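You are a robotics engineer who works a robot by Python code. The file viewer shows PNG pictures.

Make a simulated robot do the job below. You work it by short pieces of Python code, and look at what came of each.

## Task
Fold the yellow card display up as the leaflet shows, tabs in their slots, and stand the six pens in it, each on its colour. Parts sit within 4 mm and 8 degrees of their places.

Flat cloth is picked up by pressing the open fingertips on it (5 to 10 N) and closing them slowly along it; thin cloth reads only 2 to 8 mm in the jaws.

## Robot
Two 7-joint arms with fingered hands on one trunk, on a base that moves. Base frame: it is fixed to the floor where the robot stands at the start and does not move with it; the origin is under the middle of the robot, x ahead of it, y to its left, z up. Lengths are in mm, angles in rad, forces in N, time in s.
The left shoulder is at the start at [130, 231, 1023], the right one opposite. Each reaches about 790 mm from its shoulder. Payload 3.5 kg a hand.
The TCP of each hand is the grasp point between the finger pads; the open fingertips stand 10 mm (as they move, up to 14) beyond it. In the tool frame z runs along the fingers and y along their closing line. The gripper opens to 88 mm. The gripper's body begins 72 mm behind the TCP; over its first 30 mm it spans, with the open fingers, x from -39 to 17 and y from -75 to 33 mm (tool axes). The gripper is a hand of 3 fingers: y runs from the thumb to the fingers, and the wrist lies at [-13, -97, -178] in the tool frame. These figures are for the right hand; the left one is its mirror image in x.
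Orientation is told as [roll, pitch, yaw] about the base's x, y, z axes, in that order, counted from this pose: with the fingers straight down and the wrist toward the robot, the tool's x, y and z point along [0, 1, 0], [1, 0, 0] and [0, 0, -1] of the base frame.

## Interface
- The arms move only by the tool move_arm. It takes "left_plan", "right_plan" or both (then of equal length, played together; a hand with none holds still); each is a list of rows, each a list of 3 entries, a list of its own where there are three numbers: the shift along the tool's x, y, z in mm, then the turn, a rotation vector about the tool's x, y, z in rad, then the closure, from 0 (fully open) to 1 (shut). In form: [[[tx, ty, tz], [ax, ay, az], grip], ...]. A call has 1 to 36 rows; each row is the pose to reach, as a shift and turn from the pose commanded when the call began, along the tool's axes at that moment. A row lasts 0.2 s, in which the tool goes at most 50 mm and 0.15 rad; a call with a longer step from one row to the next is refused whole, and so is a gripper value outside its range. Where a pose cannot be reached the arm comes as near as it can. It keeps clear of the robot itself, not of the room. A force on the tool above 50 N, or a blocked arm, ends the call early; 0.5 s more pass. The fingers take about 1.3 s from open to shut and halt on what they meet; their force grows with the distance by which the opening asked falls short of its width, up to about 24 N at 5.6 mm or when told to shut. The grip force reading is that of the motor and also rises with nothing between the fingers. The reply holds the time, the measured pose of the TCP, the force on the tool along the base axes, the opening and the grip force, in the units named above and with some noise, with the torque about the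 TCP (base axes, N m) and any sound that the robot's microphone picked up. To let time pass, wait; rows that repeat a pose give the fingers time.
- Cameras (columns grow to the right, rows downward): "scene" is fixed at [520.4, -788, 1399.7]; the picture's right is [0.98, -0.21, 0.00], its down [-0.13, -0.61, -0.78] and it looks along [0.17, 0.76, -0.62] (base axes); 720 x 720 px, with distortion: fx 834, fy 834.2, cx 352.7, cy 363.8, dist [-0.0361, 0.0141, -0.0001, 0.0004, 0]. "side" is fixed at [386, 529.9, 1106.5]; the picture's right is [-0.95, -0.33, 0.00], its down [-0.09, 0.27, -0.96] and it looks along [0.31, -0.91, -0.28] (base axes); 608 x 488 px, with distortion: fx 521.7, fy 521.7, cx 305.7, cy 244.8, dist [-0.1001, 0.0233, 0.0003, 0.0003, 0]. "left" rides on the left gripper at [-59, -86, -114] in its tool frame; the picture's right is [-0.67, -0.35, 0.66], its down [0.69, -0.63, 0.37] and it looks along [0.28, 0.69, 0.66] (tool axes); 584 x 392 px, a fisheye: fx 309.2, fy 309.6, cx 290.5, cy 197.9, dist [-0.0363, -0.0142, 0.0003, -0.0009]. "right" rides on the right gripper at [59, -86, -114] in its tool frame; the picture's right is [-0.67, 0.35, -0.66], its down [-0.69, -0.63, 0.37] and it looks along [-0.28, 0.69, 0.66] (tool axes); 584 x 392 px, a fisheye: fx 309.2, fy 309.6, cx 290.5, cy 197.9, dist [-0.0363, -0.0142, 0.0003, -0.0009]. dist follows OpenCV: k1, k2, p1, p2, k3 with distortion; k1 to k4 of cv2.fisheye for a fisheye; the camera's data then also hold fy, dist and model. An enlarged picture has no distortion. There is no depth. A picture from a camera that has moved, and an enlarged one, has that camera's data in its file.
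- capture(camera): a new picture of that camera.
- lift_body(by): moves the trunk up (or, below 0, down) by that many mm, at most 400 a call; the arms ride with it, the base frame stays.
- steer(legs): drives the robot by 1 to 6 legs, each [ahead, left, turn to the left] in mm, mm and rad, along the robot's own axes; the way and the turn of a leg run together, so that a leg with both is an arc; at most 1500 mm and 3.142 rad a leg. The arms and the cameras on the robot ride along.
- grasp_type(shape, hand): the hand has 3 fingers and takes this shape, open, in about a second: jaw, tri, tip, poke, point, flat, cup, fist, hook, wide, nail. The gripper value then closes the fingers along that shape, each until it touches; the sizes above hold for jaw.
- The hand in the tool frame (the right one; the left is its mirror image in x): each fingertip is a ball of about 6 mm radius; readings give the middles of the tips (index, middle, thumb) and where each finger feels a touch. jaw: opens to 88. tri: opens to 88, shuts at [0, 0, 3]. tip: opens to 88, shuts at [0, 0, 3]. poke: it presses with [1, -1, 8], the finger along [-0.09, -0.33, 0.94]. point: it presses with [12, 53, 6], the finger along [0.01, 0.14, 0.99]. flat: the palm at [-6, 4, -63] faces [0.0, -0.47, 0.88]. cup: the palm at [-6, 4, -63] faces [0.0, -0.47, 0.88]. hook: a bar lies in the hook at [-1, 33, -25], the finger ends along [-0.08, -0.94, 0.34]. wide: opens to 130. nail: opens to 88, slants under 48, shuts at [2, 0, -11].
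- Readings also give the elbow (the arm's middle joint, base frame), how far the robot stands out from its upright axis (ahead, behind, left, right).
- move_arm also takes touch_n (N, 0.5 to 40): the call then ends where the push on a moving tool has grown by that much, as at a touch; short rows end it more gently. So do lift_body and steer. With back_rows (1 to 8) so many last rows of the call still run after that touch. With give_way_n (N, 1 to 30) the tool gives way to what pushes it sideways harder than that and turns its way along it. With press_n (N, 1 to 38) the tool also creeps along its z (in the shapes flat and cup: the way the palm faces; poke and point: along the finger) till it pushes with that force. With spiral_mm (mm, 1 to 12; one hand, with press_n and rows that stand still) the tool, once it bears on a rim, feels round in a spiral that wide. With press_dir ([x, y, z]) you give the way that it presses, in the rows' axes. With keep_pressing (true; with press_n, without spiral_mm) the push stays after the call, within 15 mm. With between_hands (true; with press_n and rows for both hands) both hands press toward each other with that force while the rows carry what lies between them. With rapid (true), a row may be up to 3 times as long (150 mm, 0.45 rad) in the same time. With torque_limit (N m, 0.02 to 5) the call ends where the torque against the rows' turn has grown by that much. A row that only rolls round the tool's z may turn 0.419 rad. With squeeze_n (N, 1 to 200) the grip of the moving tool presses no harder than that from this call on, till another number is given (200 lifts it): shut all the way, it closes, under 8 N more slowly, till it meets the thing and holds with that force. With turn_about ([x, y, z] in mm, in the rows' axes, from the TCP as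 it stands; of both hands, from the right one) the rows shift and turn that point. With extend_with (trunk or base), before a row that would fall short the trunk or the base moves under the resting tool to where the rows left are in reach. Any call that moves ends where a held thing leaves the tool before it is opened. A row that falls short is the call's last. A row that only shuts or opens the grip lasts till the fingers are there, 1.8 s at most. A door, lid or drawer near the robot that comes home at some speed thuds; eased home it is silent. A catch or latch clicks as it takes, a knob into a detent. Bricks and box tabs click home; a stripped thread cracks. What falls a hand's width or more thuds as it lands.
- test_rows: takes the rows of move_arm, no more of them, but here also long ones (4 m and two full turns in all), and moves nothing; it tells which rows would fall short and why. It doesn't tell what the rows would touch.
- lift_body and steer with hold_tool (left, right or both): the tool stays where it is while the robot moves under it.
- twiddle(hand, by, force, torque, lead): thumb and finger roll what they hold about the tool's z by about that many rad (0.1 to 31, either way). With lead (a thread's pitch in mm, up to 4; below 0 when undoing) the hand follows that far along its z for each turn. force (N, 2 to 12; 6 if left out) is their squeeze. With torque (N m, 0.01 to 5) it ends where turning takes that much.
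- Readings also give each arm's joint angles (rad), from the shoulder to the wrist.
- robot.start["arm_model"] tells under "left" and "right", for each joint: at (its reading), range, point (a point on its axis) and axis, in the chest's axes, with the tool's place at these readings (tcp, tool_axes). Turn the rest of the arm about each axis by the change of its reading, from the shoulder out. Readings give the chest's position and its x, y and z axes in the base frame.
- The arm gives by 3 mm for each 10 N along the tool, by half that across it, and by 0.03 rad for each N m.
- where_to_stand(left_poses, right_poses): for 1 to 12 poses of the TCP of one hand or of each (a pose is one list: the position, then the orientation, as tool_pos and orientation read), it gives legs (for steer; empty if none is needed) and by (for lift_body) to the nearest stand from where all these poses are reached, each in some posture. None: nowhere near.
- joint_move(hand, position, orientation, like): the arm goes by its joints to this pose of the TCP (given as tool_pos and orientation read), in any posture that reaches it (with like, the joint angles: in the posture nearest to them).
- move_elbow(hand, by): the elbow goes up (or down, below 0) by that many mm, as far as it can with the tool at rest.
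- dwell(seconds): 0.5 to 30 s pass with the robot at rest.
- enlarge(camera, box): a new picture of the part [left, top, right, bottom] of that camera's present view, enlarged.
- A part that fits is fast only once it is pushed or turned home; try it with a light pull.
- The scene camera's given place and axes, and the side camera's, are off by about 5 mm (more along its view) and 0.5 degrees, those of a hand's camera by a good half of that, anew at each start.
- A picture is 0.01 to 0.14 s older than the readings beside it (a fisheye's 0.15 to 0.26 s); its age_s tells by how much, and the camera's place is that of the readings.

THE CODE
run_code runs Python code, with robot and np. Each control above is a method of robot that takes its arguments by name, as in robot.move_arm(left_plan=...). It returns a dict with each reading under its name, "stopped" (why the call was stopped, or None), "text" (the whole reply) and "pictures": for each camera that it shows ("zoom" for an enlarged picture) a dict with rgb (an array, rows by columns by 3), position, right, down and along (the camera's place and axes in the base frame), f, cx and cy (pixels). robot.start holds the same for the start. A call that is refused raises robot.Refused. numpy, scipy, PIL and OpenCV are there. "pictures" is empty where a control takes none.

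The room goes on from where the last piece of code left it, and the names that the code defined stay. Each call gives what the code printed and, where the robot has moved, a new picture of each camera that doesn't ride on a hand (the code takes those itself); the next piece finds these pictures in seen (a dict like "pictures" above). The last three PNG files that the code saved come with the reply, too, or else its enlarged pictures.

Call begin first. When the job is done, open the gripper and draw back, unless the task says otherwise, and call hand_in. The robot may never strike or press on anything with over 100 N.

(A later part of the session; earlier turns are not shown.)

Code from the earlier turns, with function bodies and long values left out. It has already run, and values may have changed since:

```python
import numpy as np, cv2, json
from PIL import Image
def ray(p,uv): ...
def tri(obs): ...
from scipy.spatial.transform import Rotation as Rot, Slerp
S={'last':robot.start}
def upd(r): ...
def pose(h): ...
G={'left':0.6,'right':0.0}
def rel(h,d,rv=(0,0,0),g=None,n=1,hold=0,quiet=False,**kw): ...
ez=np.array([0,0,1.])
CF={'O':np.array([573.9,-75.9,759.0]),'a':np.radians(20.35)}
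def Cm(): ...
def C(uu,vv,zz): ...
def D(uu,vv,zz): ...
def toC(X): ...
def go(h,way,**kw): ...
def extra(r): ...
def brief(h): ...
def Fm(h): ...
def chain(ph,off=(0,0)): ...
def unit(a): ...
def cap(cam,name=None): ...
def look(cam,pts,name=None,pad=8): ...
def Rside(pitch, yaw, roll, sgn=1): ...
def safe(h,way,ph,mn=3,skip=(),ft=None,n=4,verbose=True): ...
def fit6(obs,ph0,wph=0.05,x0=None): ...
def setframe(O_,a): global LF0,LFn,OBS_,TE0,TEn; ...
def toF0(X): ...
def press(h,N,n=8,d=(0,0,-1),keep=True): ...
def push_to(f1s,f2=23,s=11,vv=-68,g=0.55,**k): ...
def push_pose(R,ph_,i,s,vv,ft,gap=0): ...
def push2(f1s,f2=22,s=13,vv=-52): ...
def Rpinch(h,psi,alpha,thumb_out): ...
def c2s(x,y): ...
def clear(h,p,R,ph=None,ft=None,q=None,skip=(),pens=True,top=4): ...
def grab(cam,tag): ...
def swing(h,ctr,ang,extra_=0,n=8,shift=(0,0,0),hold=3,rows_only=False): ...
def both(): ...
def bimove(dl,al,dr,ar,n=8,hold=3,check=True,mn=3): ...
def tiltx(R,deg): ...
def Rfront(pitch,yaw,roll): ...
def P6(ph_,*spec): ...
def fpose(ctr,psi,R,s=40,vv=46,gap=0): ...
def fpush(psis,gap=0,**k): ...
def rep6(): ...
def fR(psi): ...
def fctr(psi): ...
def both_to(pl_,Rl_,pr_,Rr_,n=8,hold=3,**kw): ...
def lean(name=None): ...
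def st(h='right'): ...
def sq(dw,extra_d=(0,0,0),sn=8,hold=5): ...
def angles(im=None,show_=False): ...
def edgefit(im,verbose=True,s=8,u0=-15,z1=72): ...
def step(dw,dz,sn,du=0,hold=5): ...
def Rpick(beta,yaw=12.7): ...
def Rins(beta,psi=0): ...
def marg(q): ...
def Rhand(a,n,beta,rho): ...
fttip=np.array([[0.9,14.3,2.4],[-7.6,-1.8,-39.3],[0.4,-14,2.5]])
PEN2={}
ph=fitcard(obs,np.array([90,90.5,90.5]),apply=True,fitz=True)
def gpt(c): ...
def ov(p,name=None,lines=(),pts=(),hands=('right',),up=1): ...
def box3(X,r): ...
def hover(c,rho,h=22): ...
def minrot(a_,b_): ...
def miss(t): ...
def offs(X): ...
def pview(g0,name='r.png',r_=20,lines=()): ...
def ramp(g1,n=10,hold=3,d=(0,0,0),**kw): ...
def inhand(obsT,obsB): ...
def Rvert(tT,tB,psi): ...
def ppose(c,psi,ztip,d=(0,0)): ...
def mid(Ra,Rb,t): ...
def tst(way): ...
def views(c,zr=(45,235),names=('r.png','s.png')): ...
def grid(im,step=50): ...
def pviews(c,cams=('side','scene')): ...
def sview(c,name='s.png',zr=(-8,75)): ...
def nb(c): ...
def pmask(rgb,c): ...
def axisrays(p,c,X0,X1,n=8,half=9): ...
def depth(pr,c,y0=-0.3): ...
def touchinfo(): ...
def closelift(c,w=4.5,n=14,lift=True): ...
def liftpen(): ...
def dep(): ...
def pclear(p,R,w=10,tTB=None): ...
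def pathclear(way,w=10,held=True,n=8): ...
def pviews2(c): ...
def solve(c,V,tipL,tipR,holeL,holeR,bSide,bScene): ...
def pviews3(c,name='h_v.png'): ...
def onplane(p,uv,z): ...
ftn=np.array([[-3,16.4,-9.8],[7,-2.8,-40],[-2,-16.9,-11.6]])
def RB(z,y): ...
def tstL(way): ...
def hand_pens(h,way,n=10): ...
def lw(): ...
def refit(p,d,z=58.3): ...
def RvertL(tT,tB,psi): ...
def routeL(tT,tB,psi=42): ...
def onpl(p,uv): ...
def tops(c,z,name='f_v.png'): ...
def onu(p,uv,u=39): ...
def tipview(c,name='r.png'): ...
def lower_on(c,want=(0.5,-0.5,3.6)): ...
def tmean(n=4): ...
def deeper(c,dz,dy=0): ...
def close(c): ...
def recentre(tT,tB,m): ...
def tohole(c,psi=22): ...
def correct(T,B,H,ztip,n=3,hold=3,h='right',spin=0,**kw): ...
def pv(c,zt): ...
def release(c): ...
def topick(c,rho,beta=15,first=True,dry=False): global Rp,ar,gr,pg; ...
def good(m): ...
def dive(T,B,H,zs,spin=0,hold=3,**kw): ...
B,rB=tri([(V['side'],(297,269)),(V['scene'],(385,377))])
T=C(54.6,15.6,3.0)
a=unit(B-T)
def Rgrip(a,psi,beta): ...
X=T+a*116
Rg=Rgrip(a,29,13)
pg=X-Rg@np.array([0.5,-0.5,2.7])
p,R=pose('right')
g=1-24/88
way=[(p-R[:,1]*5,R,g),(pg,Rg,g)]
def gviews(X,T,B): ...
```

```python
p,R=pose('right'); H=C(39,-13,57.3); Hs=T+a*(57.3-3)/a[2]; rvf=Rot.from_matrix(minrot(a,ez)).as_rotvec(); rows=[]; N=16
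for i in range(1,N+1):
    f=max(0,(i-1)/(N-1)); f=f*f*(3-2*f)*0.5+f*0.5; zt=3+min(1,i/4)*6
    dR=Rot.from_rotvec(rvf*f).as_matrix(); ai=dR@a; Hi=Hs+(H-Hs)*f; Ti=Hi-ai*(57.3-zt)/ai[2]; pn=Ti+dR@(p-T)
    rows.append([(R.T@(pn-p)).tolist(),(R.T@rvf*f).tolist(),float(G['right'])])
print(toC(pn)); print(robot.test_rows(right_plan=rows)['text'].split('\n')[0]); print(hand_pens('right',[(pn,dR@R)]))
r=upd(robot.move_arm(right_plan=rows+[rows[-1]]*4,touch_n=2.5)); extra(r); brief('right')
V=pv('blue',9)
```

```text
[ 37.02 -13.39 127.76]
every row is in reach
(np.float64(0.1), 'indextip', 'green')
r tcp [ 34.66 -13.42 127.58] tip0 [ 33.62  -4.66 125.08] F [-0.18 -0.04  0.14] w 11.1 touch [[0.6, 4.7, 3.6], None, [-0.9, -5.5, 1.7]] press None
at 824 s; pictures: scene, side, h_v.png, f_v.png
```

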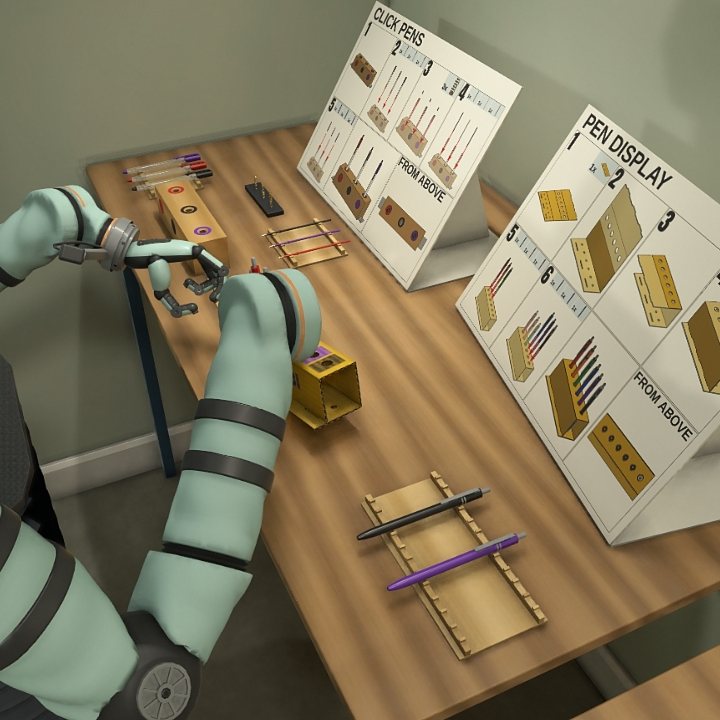

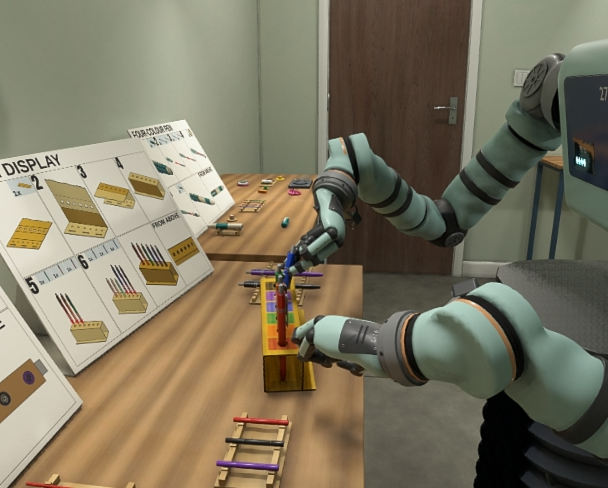

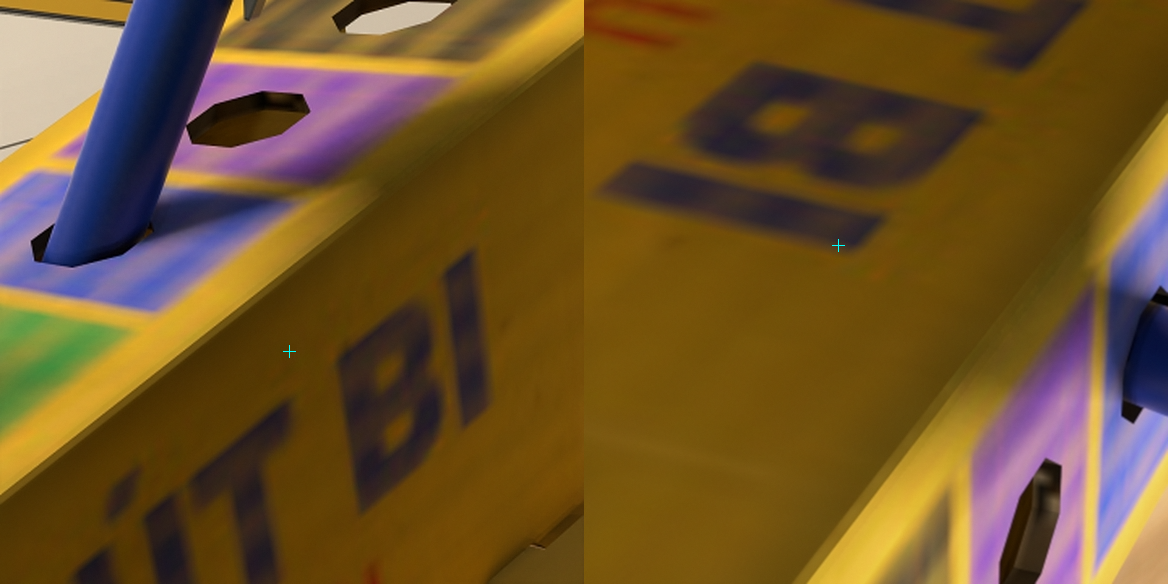

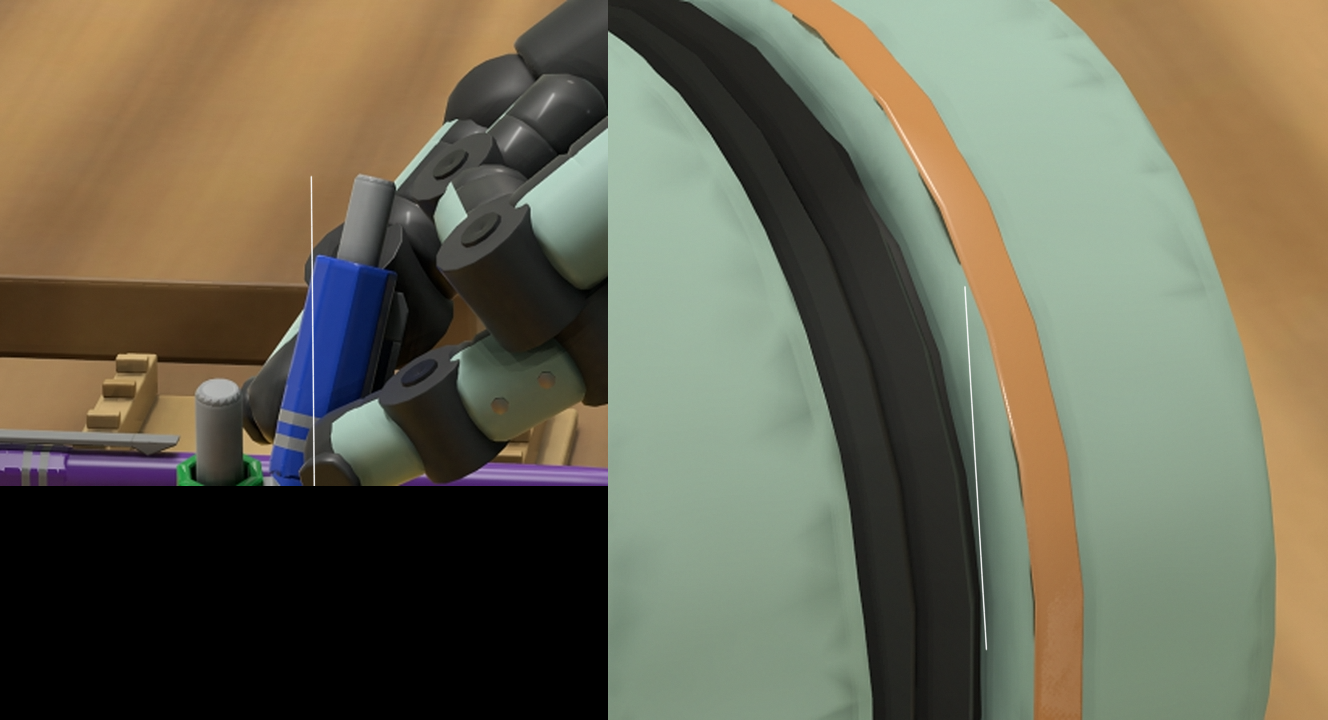

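```python
ps=look('side',np.r_[box3(C(39,60,30),45),box3(C(39,-60,110),50)],'s.png',pad=2)
psn=look('scene',box3(C(39,-60,40),60),'d.png')
pl=cap('left'); pr=cap('right'); Image.fromarray(np.hstack([pl['rgb'],pr['rgb']])).save('h_v.png')
print(S['last']['text'][:900])
```

```text
time: 823.6
left_tool_pos: [523.1, 50.5, 827.2]
left_orientation: [-0.646, -0.339, 0.201]
left_contact_force: [-0.7, 0.5, 0.3]
left_mean force: [0.16, -0.05, -0.48]
left_wrist_torque: [0.01, -0.02, 0.01]
left_grip_width: 16.1
left_grasp_force: 0.2
left_shape: nail
left_fingertips: [[-1.5, 13.9, -9.7], [7.3, -3.7, -39.9], [-2.0, -15.6, -11.0]]
left_joint angles: [-0.056, 0.206, -0.072, 2.307, 0.929, -1.121, 0.569]
left_elbow: [97.9, 127.2, 820.1]
right_tool_pos: [609.3, -77.0, 885.8]
right_orientation: [-0.897, 0.002, 2.262]
right_contact_force: [0.4, 1.3, 0.4]
right_mean force: [-0.16, -0.1, 0.14]
right_wrist_torque: [0.02, 0.05, 0.0]
right_grip_width: 11.1
right_grasp_force: 2.8
right_shape: tip
right_fingertips: [[0.7, 8.6, 3.1], [-7.5, -2.2, -45.0], [0.4, -9.5, 1.8]]
right_touch: [[0.6, 4.7, 3.6], -, [-0.9, -5.5, 1.7]]
right_joint angles: [0.616, 0.445, -0.428, 2.046, 1.424, -1.358, -
at 824 s; pictures: s.png, d.png, h_v.png
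```

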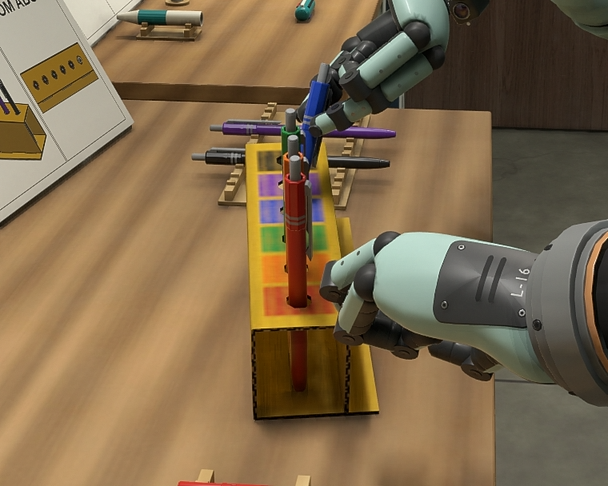

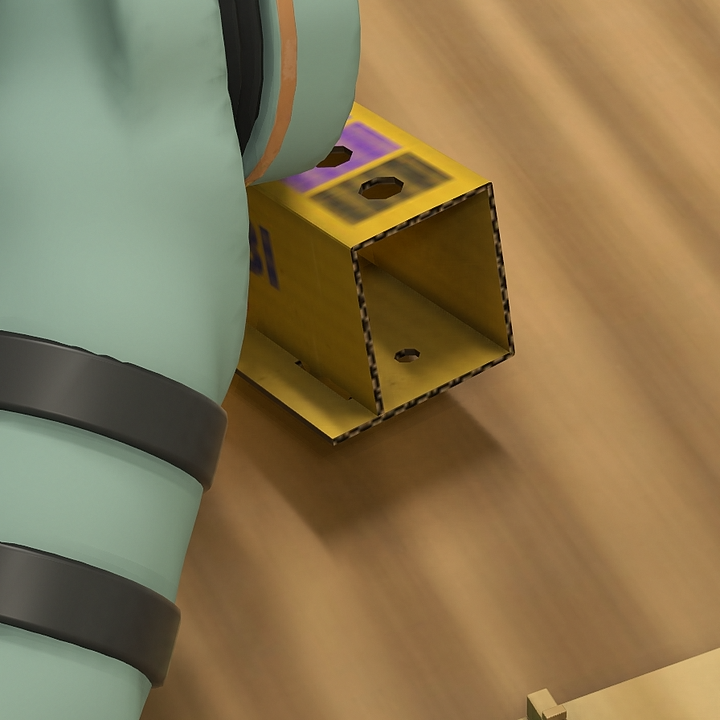

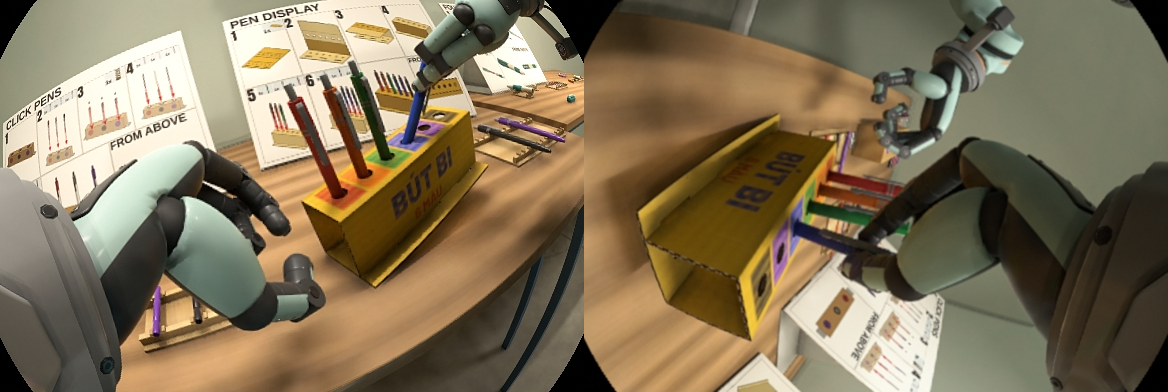

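```python
print(chain(ph))
from scipy.optimize import least_squares
def cardfit(obs,free=None):
    def pose_(x): return Rot.from_rotvec(x[3:]).as_matrix(),x[:3]
    def W(x,q):
        Rm,t=pose_(x); return C(*(Rm@np.array(q,float)+t))
    def res(x):
        out=[]
        for p_,uv,q in obs:
            o,d=ray(p_,uv); e=W(x,q)-o; out+=list(e-d*(e@d))
        return np.array(out)
    s=least_squares(res,np.zeros(6)); x=s.x
    print('t',x[:3].round(1),'rot deg',np.degrees(x[3:]).round(1),'res',np.linalg.norm(s.fun.reshape(-1,3),axis=1).round(1)); return pose_(x)
ub=60.6
obs=[(psn,(492,182),(ub,-85,58.3)),(psn,(514,353),(ub,-85,0.5)),(psn,(333,442),(0,-85,1.2)),(psn,(381,187),(39,-65,58)),(psn,(333,157),(39,-39,58)),(psn,(407,355),(39,-65,2.2)),
     (ps,(250,329),(ub,85,58.3)),(ps,(253,418),(ub,85,0.5)),(ps,(379,412),(0,85,1.2)),(ps,(246,143),(ub,-85,58.3))]
Rc,tc=cardfit(obs)
for q in [(0,85,0),(60,85,0),(0,-85,0),(60,-85,0),(39,-13,57.3)]: print(q,(Rc@np.array(q)+tc).round(1))
p,R=pose('right'); Xg=toC(p+R@np.array([0.3,-0.3,2.5])); print('pinch in card',(Rc.T@(Xg-tc)).round(1),'was',toC(X))
```

```text
[[ 0.    1.25]
 [62.    1.25]
 [61.86 57.25]
 [15.86 56.96]
 [16.68  2.46]]
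t [12.7  1.5 17.1] rot deg [-10.9  -0.1   4.1] res [0.9 1.4 0.5 1.  0.7 0.6 1.  1.2 1.4 0.2]
(0, 85, 0) [ 6.6 84.8  1.1]
(60, 85, 0) [66.5 89.1  0.8]
(0, -85, 0) [ 18.8 -81.7  33.1]
(60, -85, 0) [ 78.7 -77.4  32.8]
(39, -13, 57.3) [52.1  2.4 75.6]
pinch in card [ 22.  -36.5 103.8] was [ 25.35 -37.31 102.  ]
at 824 s; pictures: none, as the robot has not moved
```

```python
tl,rl=np.array(rows[-1][0]),np.array(rows[-1][1]); Rl=Rot.from_rotvec(rl).as_matrix(); p,R=pose('right')
seq=[(np.array(r_[0]),np.array(r_[1])) for r_ in rows[:-1]][::-1]+[(np.zeros(3),np.zeros(3))]
back=[[(Rl.T@(t_-tl)+R.T@ez*1.2*(i+1)/len(seq)).tolist(),(rv_-rl).tolist(),float(G['right'])] for i,(t_,rv_) in enumerate(seq)]
r=upd(robot.move_arm(right_plan=back+[back[-1]]*4,touch_n=2.0)); extra(r); brief('right')
ps=look('side',np.r_[box3(C(39,60,30),45),box3(C(39,-60,110),50)],'s.png',pad=2)
psn=look('scene',box3(C(39,-40,60),65),'d.png')
pl=cap('left'); pr=cap('right'); Image.fromarray(np.hstack([pl['rgb'],pr['rgb']])).save('h_v.png')
```

```text
> stopped in row 15 (right hand): the held thing left the tool; the commanded pose is now the measured one
r tcp [ 21.01 -39.54 111.38] tip0 [ 20.66 -31.35 112.08] F [ 0.88 -0.21 -0.4 ] w 6.0 touch None press None
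at 827 s; pictures: scene, side, s.png, d.png, h_v.png
```

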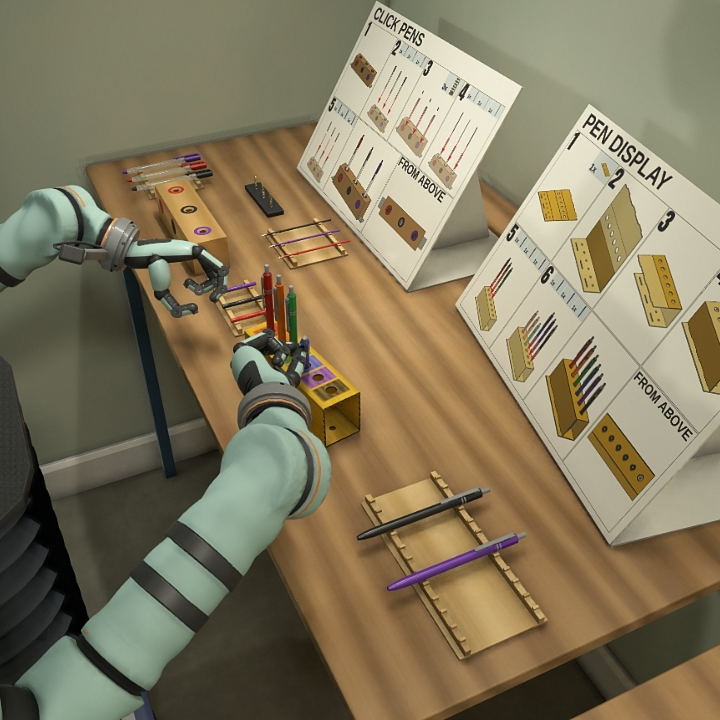

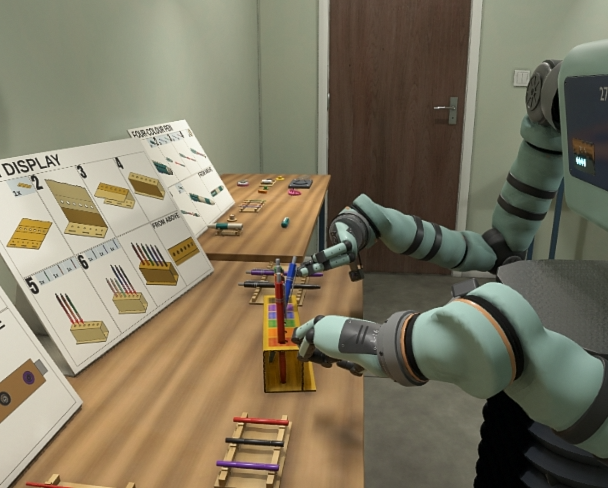

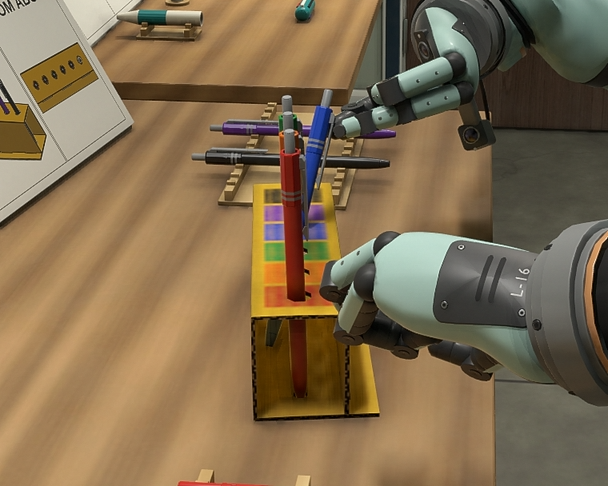

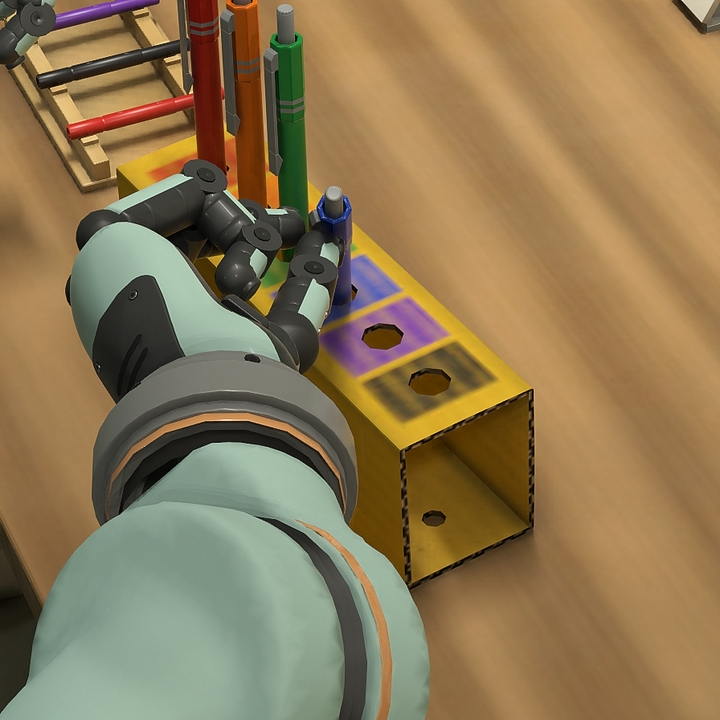

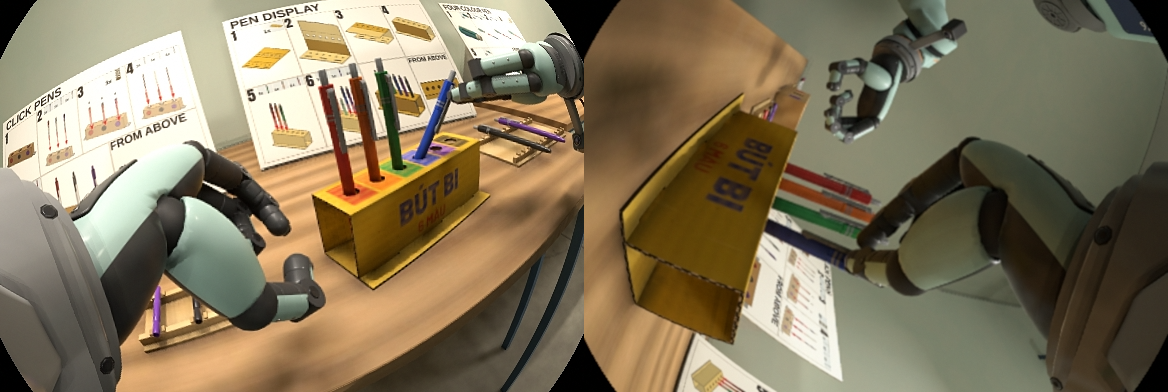

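```python
p,R=pose('right')
r=rel('right',-R[:,2]*30+ez*8,n=6,hold=0,touch_n=2,quiet=True); r=rel('right',-R[:,2]*10,g=1-24/88,n=3,hold=2,quiet=True); brief('right')
psn=look('scene',box3(C(45,0,70),70),'d.png')
ps=look('side',np.r_[box3(C(45,85,30),32)],'s.png',pad=1)
pl=look('left',np.r_[box3(C(45,65,60),20),box3(C(45,-65,60),20),box3(C(45,65,140),10),box3(C(45,65,10),10)],'l.png',pad=2)
```

```text
r tcp [-11.8  -58.34 128.98] tip0 [-15.57 -42.01 133.26] F [-0.3   0.16 -0.41] w 21.8 touch None press None
at 830 s; pictures: scene, side, d.png, s.png, l.png
```

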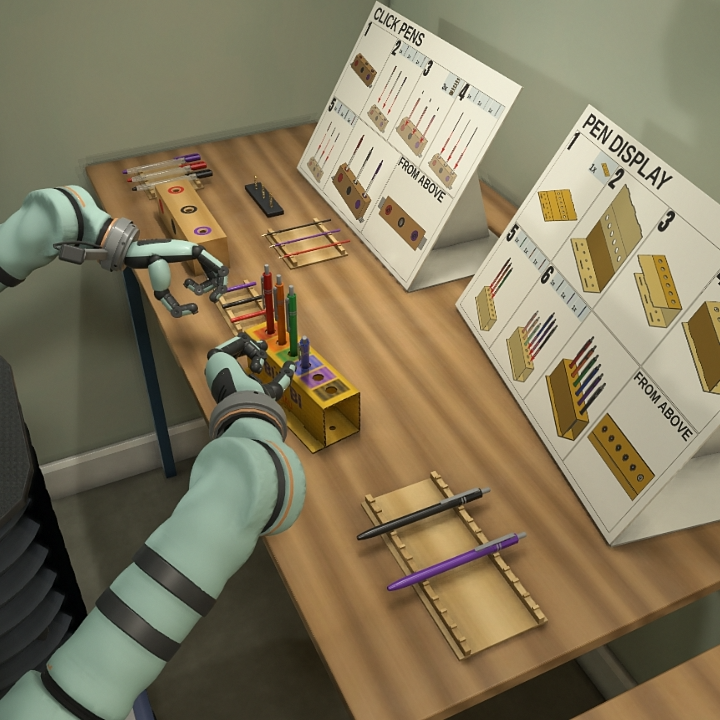

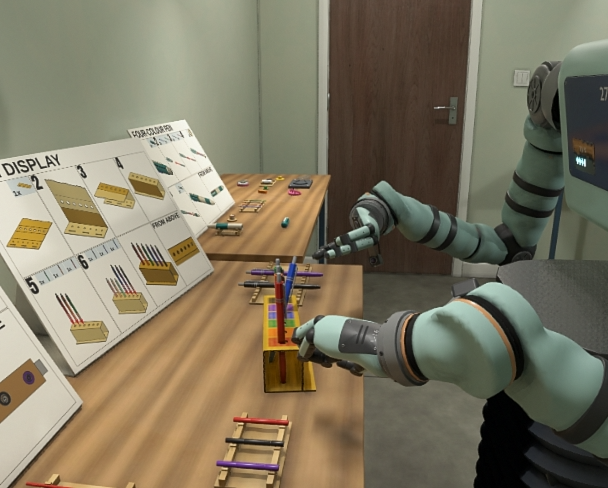

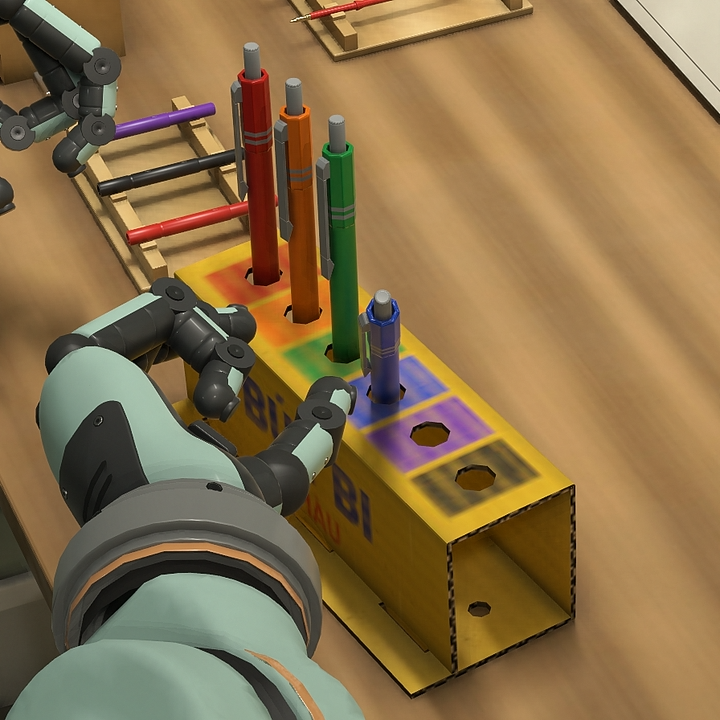

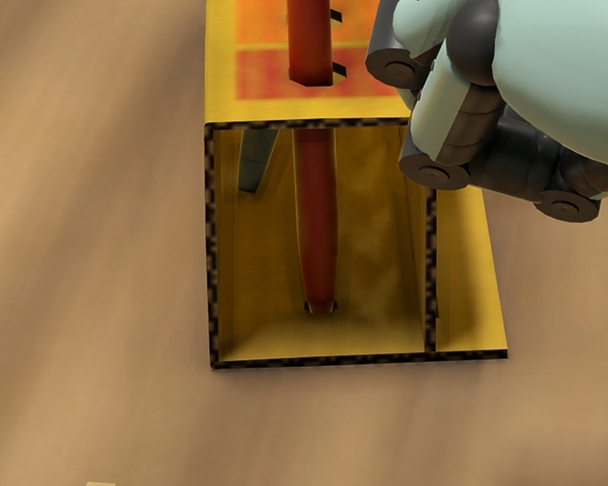

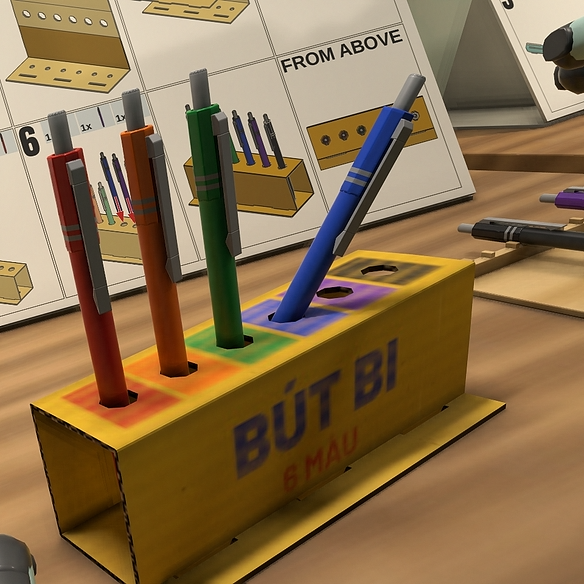

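```python
CFold={k:(v.copy() if hasattr(v,'copy') else v) for k,v in CF.items()}
refit(psn,dict(red=(264,275),orange=(303,314),green=(343,353),blue=(386,393),purple=(430,433.5),black=(475.5,477)))
print(CF, PEN2['purple'])
print('base hole',toC(onplane(psn,(479,608.5),CF['O'][2]+2.3)),'red tip',toC(onplane(ps,(321,306),CF['O'][2]+2.4)),'blue tip',toC(onplane(ps,(249,190),CF['O'][2]+3)))
V={}
for cam in ('side','scene'): V[cam]=look(cam,np.r_[box3(C(18,-51,128),14),box3(C(39,65,146),8)],pad=2)
a_=ov(V['side'],hands=()); b_=ov(V['scene'],hands=()); a_=np.vstack([a_,np.zeros((720-a_.shape[0],a_.shape[1],3),np.uint8)])
Image.fromarray(np.hstack([a_,b_])).save('f_v.png')
pL,RL=pose('left'); print(toC(pL),(Cm().T@RL).round(2)); print(ftn)
```

```text
shift [9.9 1.7] turn 3.15 res [0.5 0.7 0.5 0.2 0.7 0.8]
{'O': array([580.83, -71.12, 758.22]), 'a': np.float64(0.4005561082664665)} (array([ 648.25, -347.11,  775.56]), array([ 789.99, -315.28,  775.56]))
base hole [ 39.26 -63.92   2.3 ] red tip [38.6  64.75  2.4 ] blue tip [53.68 14.42  3.  ]
[ -5.68 134.38  68.98] [[ 0.35  0.92  0.14]
 [ 0.74 -0.19 -0.64]
 [-0.57  0.33 -0.75]]
[[ -3.   16.4  -9.8]
 [  7.   -2.8 -40. ]
 [ -2.  -16.9 -11.6]]
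at 830 s; pictures: f_v.png
```

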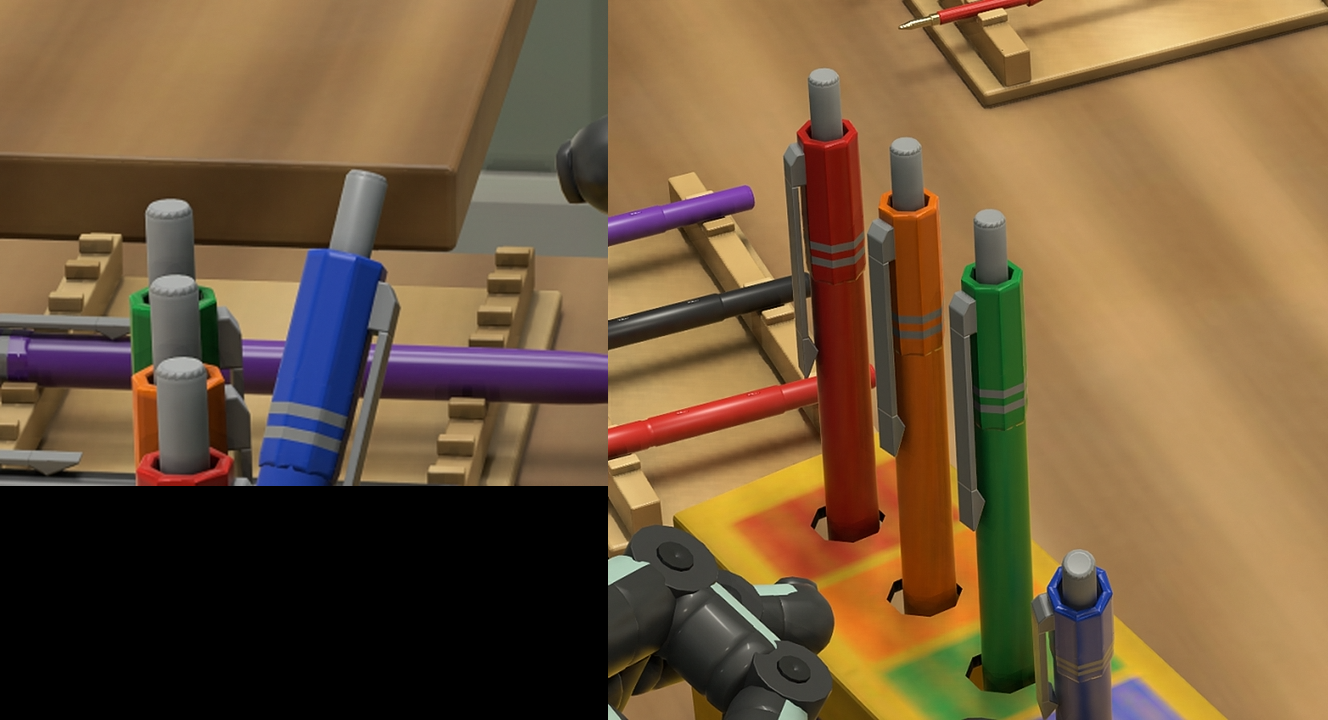

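```python
for c,s_,n_ in [('red',(181,364),(216,76)),('orange',(173,282),(298,145)),('green',(169,207),(381,217)),('blue',(366,175),(471,563))]:
    B,rB=tri([(V['side'],s_),(V['scene'],n_)]); print(c,toC(B),rB)
print('card centre in first frame',toF0(C(31,0,0)).round(1))
Hs=C(38.6,-13.3,57.3); a=unit(B-Hs); T=B-a*146.3; print('tip',toC(T),np.degrees(np.arccos(a[2])))
fdir=unit(np.array([0.09,-0.33,0.94])); tipL=np.array([-1,-1,8.])
def Rpoke(head,pitch,roll):
    f=Cm()@np.array([np.cos(np.radians(head))*np.cos(np.radians(pitch)),np.sin(np.radians(head))*np.cos(np.radians(pitch)),-np.sin(np.radians(pitch))])
    up=unit(ez-f*(f@ez)); up=Rot.from_rotvec(f*np.radians(roll)).apply(up)
    yt=unit(np.array([0,1,0.])-fdir*fdir[1])
    return np.column_stack([f,up,np.cross(f,up)])@np.column_stack([fdir,yt,np.cross(fdir,yt)]).T
ftp=np.array([[-1,1,2],[7,-3,-40],[0,-30,-30.]])
for head,pitch,roll in [(-30,50,0),(-30,60,0),(-45,55,0),(-15,55,0),(-30,55,30),(-30,55,-30),(-45,65,0),(-30,70,0)]:
    Rk=Rpoke(head,pitch,roll); ball=C(19,50,58.4+6); pk=ball-Rk@(tipL-fdir*6)
    way=[(pk+[0,0,40]+D(-25,10,0),Rk,.5),(pk,Rk,.5)]
    print(head,pitch,roll,toC(pk+Rk@np.array([13,-97,-178])).round(),toC(pk+Rk@np.array([-59,-86,-114])).round(),hand_pens('left',way),clear('left',pk,Rk,ph,ft=ftp,top=3),tstL(way)[:100])
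```

```text
red [ 42.51  66.55 146.77] [0.2, 0.2]
orange [ 42.71  40.72 146.76] [0.2, 0.2]
green [ 42.56  15.   146.71] [0.3, 0.3]
blue [ 17.34 -50.09 128.88] [0.2, 0.2]
card centre in first frame [39.1  3.5 -0.8]
tip [54.71 14.57  3.08] 30.69753889510023
-30 50 0 [-141.  179.   71.] [-133.   84.   52.] (np.float64(7.2), 'middle', 'red') [('indextip/p2', 0.0), ('indextip/p3', 1.0), ('index/p2', 11.0)] every row is in reach
-30 60 0 [-137.  177.  106.] [-133.   84.   78.] (np.float64(1.2), 'middle', 'red') [('indextip/p2', 0.0), ('indextip/p3', 1.0), ('index/p2', 13.0)] every row is in reach
-45 55 0 [-101.  215.   89.] [-119.  123.   65.] (np.float64(-0.2), 'middle', 'red') [('indextip/p2', 0.0), ('indextip/p3', 1.0), ('index/p2', 12.0)] every row is in reach
-15 55 0 [-168.  133.   89.] [-137.   44.   65.] (np.float64(8.5), 'middle', 'red') [('indextip/p2', 0.0), ('indextip/p3', 1.0), ('index/p2', 12.0)] every row is in reach
-30 55 30 [-79. 225. 110.] [-104.  146.   61.] (np.float64(6.9), 'middle', 'red') [('indextip/p2', 0.0), ('indextip/p3', 1.0), ('thumbtip/p3', 12.0)] every row is in reach
-30 55 -30 [-177.  107.   91.] [-133.   21.   87.] (np.float64(7.4), 'indextip', 'red') [('indextip/p2', 0.0), ('indextip/p3', 1.0), ('index/p2', 12.0)] every row is in reach
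-45 65 0 [-96. 210. 124.] [-118.  121.   91.] (np.float64(-4.3), 'middle', 'red') [('indextip/p2', 0.0), ('indextip/p3', 1.0), ('index/p2', 13.0)] every row is in reach
-30 70 0 [-129.  172.  140.] [-129.   82.  103.] (np.float64(-4.1), 'middle', 'red') [('indextip/p2', 0.0), ('indextip/p3', 1.0), ('index/p3', 14.0)] every row is in reach
at 830 s; pictures: scene, side
```

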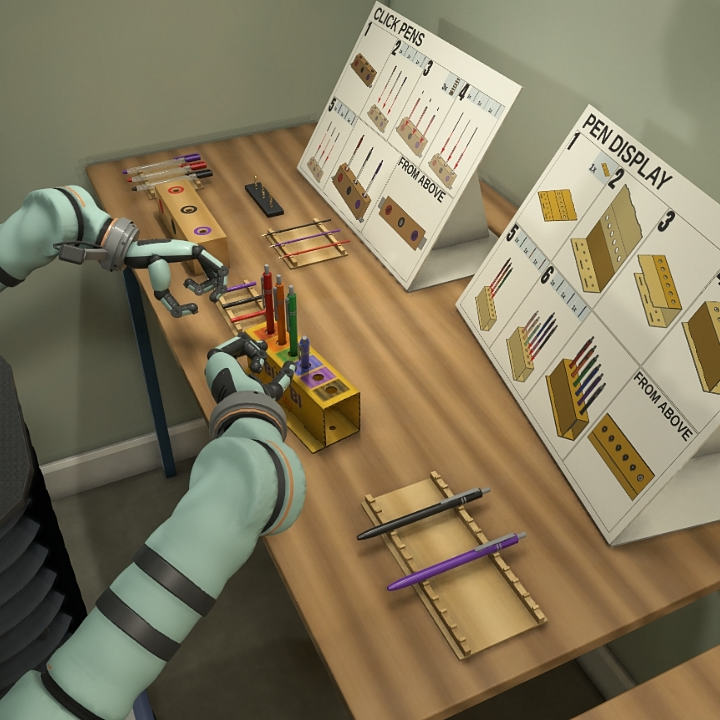

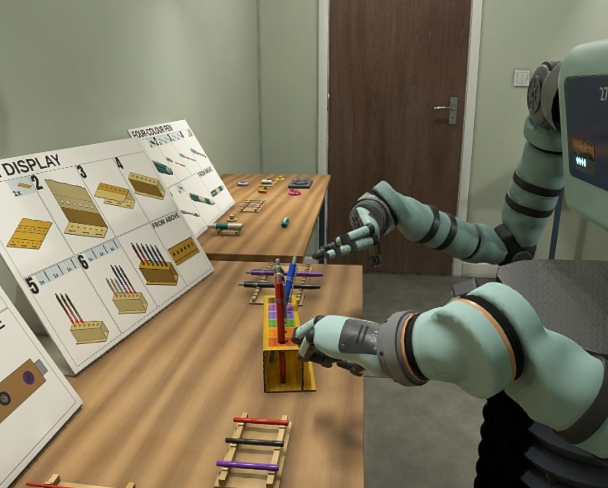

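```python
Rk=Rpoke(-20,52,-10); ball=C(19.5,50,58.4+6); pk=ball-Rk@(tipL-fdir*6)
pL,RL=pose('left')
r=rel('left',D(-15,0,25),n=2,quiet=True)
r=upd(robot.grasp_type(shape='poke',hand='left')); G['left']=0.0; print(r['left_fingertips'],r['left_grip_width'])
ftp=np.array(r['left_fingertips'])
way=[(pk+D(-30,20,30),Rk,0.0),(pk+D(0,0,10),Rk,0.0)]
ftn_old=ftn; ftn=ftp
print(hand_pens('left',way),tstL(way)); ok=safe('left',way,ph,ft=ftp)
ftn=ftn_old
```

```text
[[-1.8, 2.7, 4.6], [8.0, -2.7, -33.9], [-9.9, 1.0, -31.9]] 0.2
(np.float64(5.5), 'indextip', 'orange') every row is in reach
worst ('indextip/p2', 10.0) q [-0.25 -0.34 -0.35  2.   -0.21 -0.03 -0.03]
at 832 s; pictures: scene, side
```

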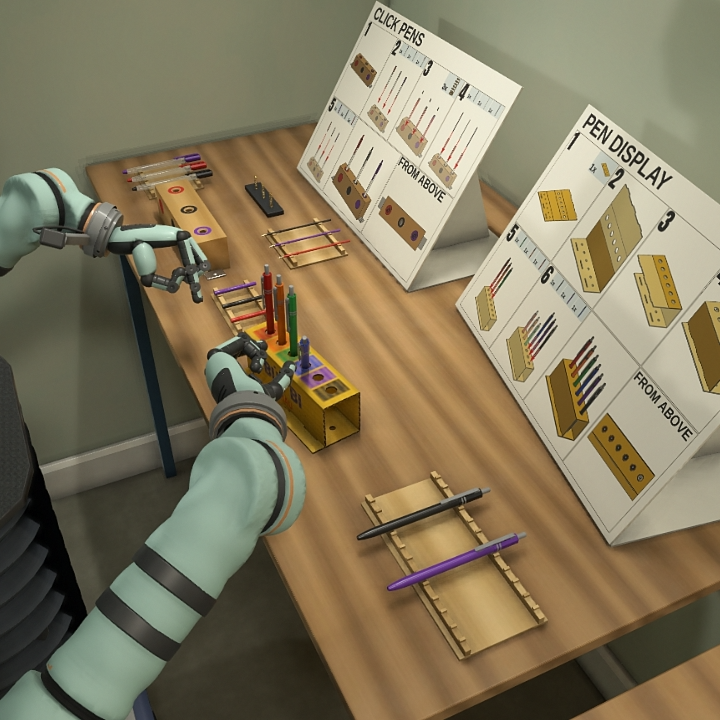

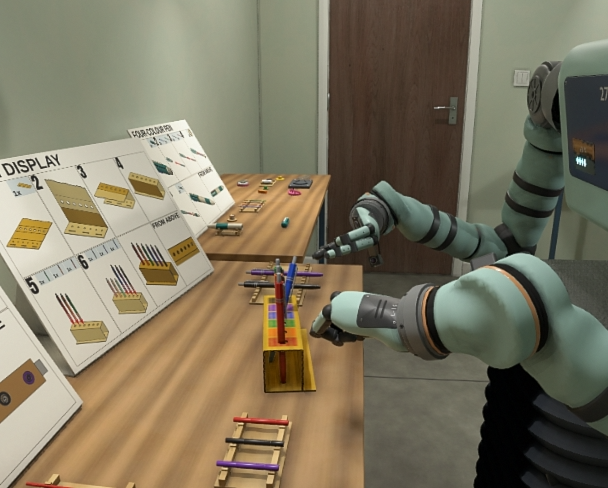

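```python
Rk=Rpoke(-22,52,0); ball=C(18.5,50,58.4+6); pk=ball-Rk@ftp[0]
way=[(pk+D(-35,20,30),Rk,0.0),(pk+D(0,0,10),Rk,0.0)]
ftn=ftp; print(hand_pens('left',way),tstL(way)); ok=safe('left',way,ph,ft=ftp)
if ok:
    go('left',way,vmax=18,wmax=0.1,hold=3,quiet=True); brief('left')
ps=look('side',box3(C(20,50,70),40)); ov(ps,'s.png',hands=('left',))
psn=look('scene',box3(C(20,40,80),50)); ov(psn,'d.png',hands=('left',))
pl=cap('left'); Image.fromarray(pl['rgb']).save('l.png')
```

```text
(np.float64(9.2), 'indextip', 'orange') every row is in reach
worst ('indextip/p2', 10.0) q [-0.15 -0.08 -0.38  2.05  0.01 -0.14 -0.07]
l tcp [17.13 54.13 73.68] tip0 [17.17 50.82 72.84] F [ 0.29 -0.12 -0.04] w 0.2 touch None press None
at 835 s; pictures: scene, side, s.png, d.png, l.png
```

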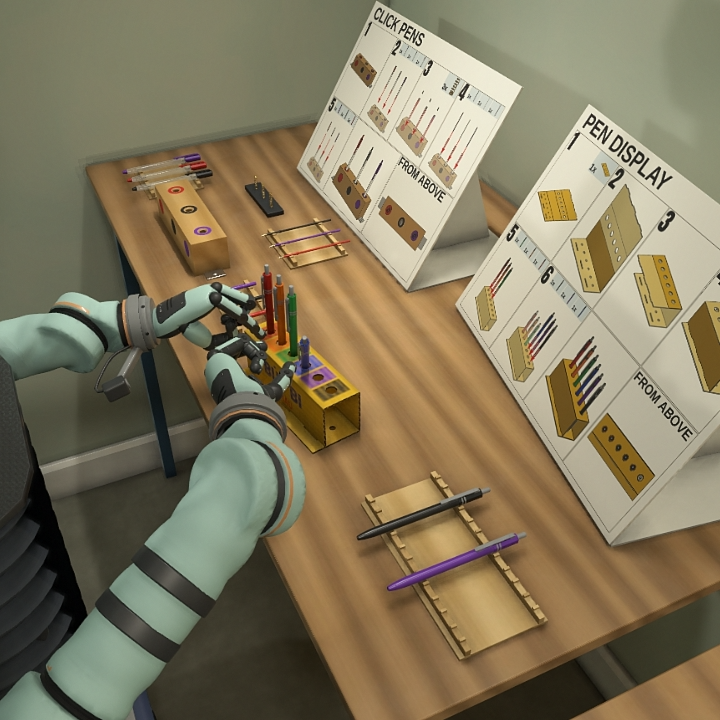

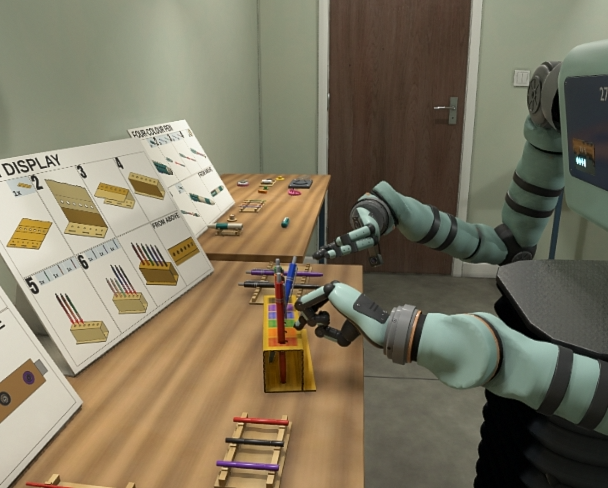

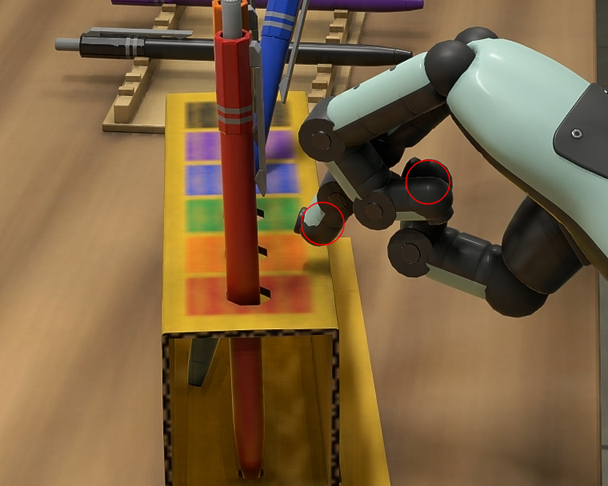

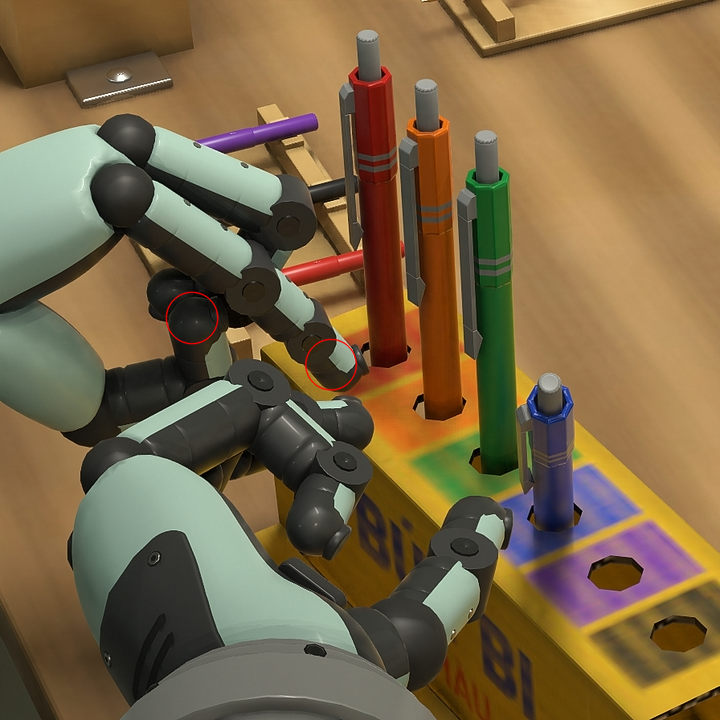

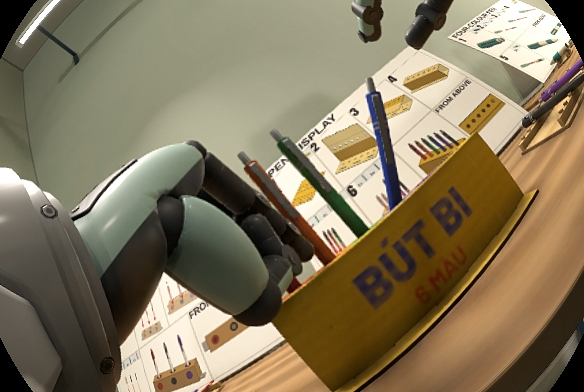

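```python
X=T+a*117; Rg=Rgrip(a,23,14); pg=X-Rg@np.array([0.5,-0.5,2.7]); g=1-24/88
way=[(pg-Rg[:,2]*25,Rg,g),(pg,Rg,g)]
dR=minrot(a,ez); pn=C(39,-13,0.5)+dR@(pg-T); Rn=dR@Rg; zc=Cm().T@Rn[:,2]
print('final psi %.0f beta %.0f'%(np.degrees(np.arctan2(zc[1],zc[0])),-np.degrees(np.arcsin(zc[2]))))
t=tst(way+[((pg+pn)/2+[0,0,8],mid(Rg,Rn,.5),.7),(pn+[0,0,8],Rn,.7),(pn,Rn,.7)]); print(t)
ok=safe('right',way,ph,ft=fttip,n=4); print(hand_pens('right',way))
if ok and 'short' not in t:
    go('right',way[:1],vmax=10,wmax=0.06,quiet=True); go('right',way[1:],vmax=5,wmax=0.05,hold=3,quiet=True,touch_n=2); brief('right')
    pL,RL=pose('left'); ballnow=pL+RL@ftp[0]; d=C(20.5,46,0)-ballnow; d[2]=-3
    r=rel('left',d,n=3,hold=2,quiet=True); brief('left')
    r=rel('left',(0,0,-9),n=9,hold=0,touch_n=1.0,quiet=True); brief('left')
    V=gviews(X,T,B)
```

```text
final psi 13 beta 37
every row is in reach
worst ('camera/table', 19.0) q [ 0.26  0.24 -0.21  1.88  1.85 -0.99 -2.02]
(np.float64(27.8), 'indextip', 'green')
r tcp [ 22.22 -38.49 105.98] tip0 [ 21.38 -21.45 111.33] F [-0.27 -0.09 -0.2 ] w 21.8 touch None press None
l tcp [15.34 49.89 70.88] tip0 [15.39 46.58 70.05] F [-0.25  0.35 -0.04] w 0.2 touch None press None
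  > stopped in row 9 (left hand): the force on the tool changed by as much as was asked; the commanded pose now lies on the row's line, as far along as the tool got
l tcp [14.3  50.01 65.78] tip0 [16.51 47.06 64.69] F [ 0.21 -0.52  0.8 ] w 0.2 touch [[-1.2, -3.0, 4.9], None, None] press None
pen in tool [ 1.5 -0.3  3.3]
at 842 s; pictures: scene, side, s.png, h_v.png, d.png
```

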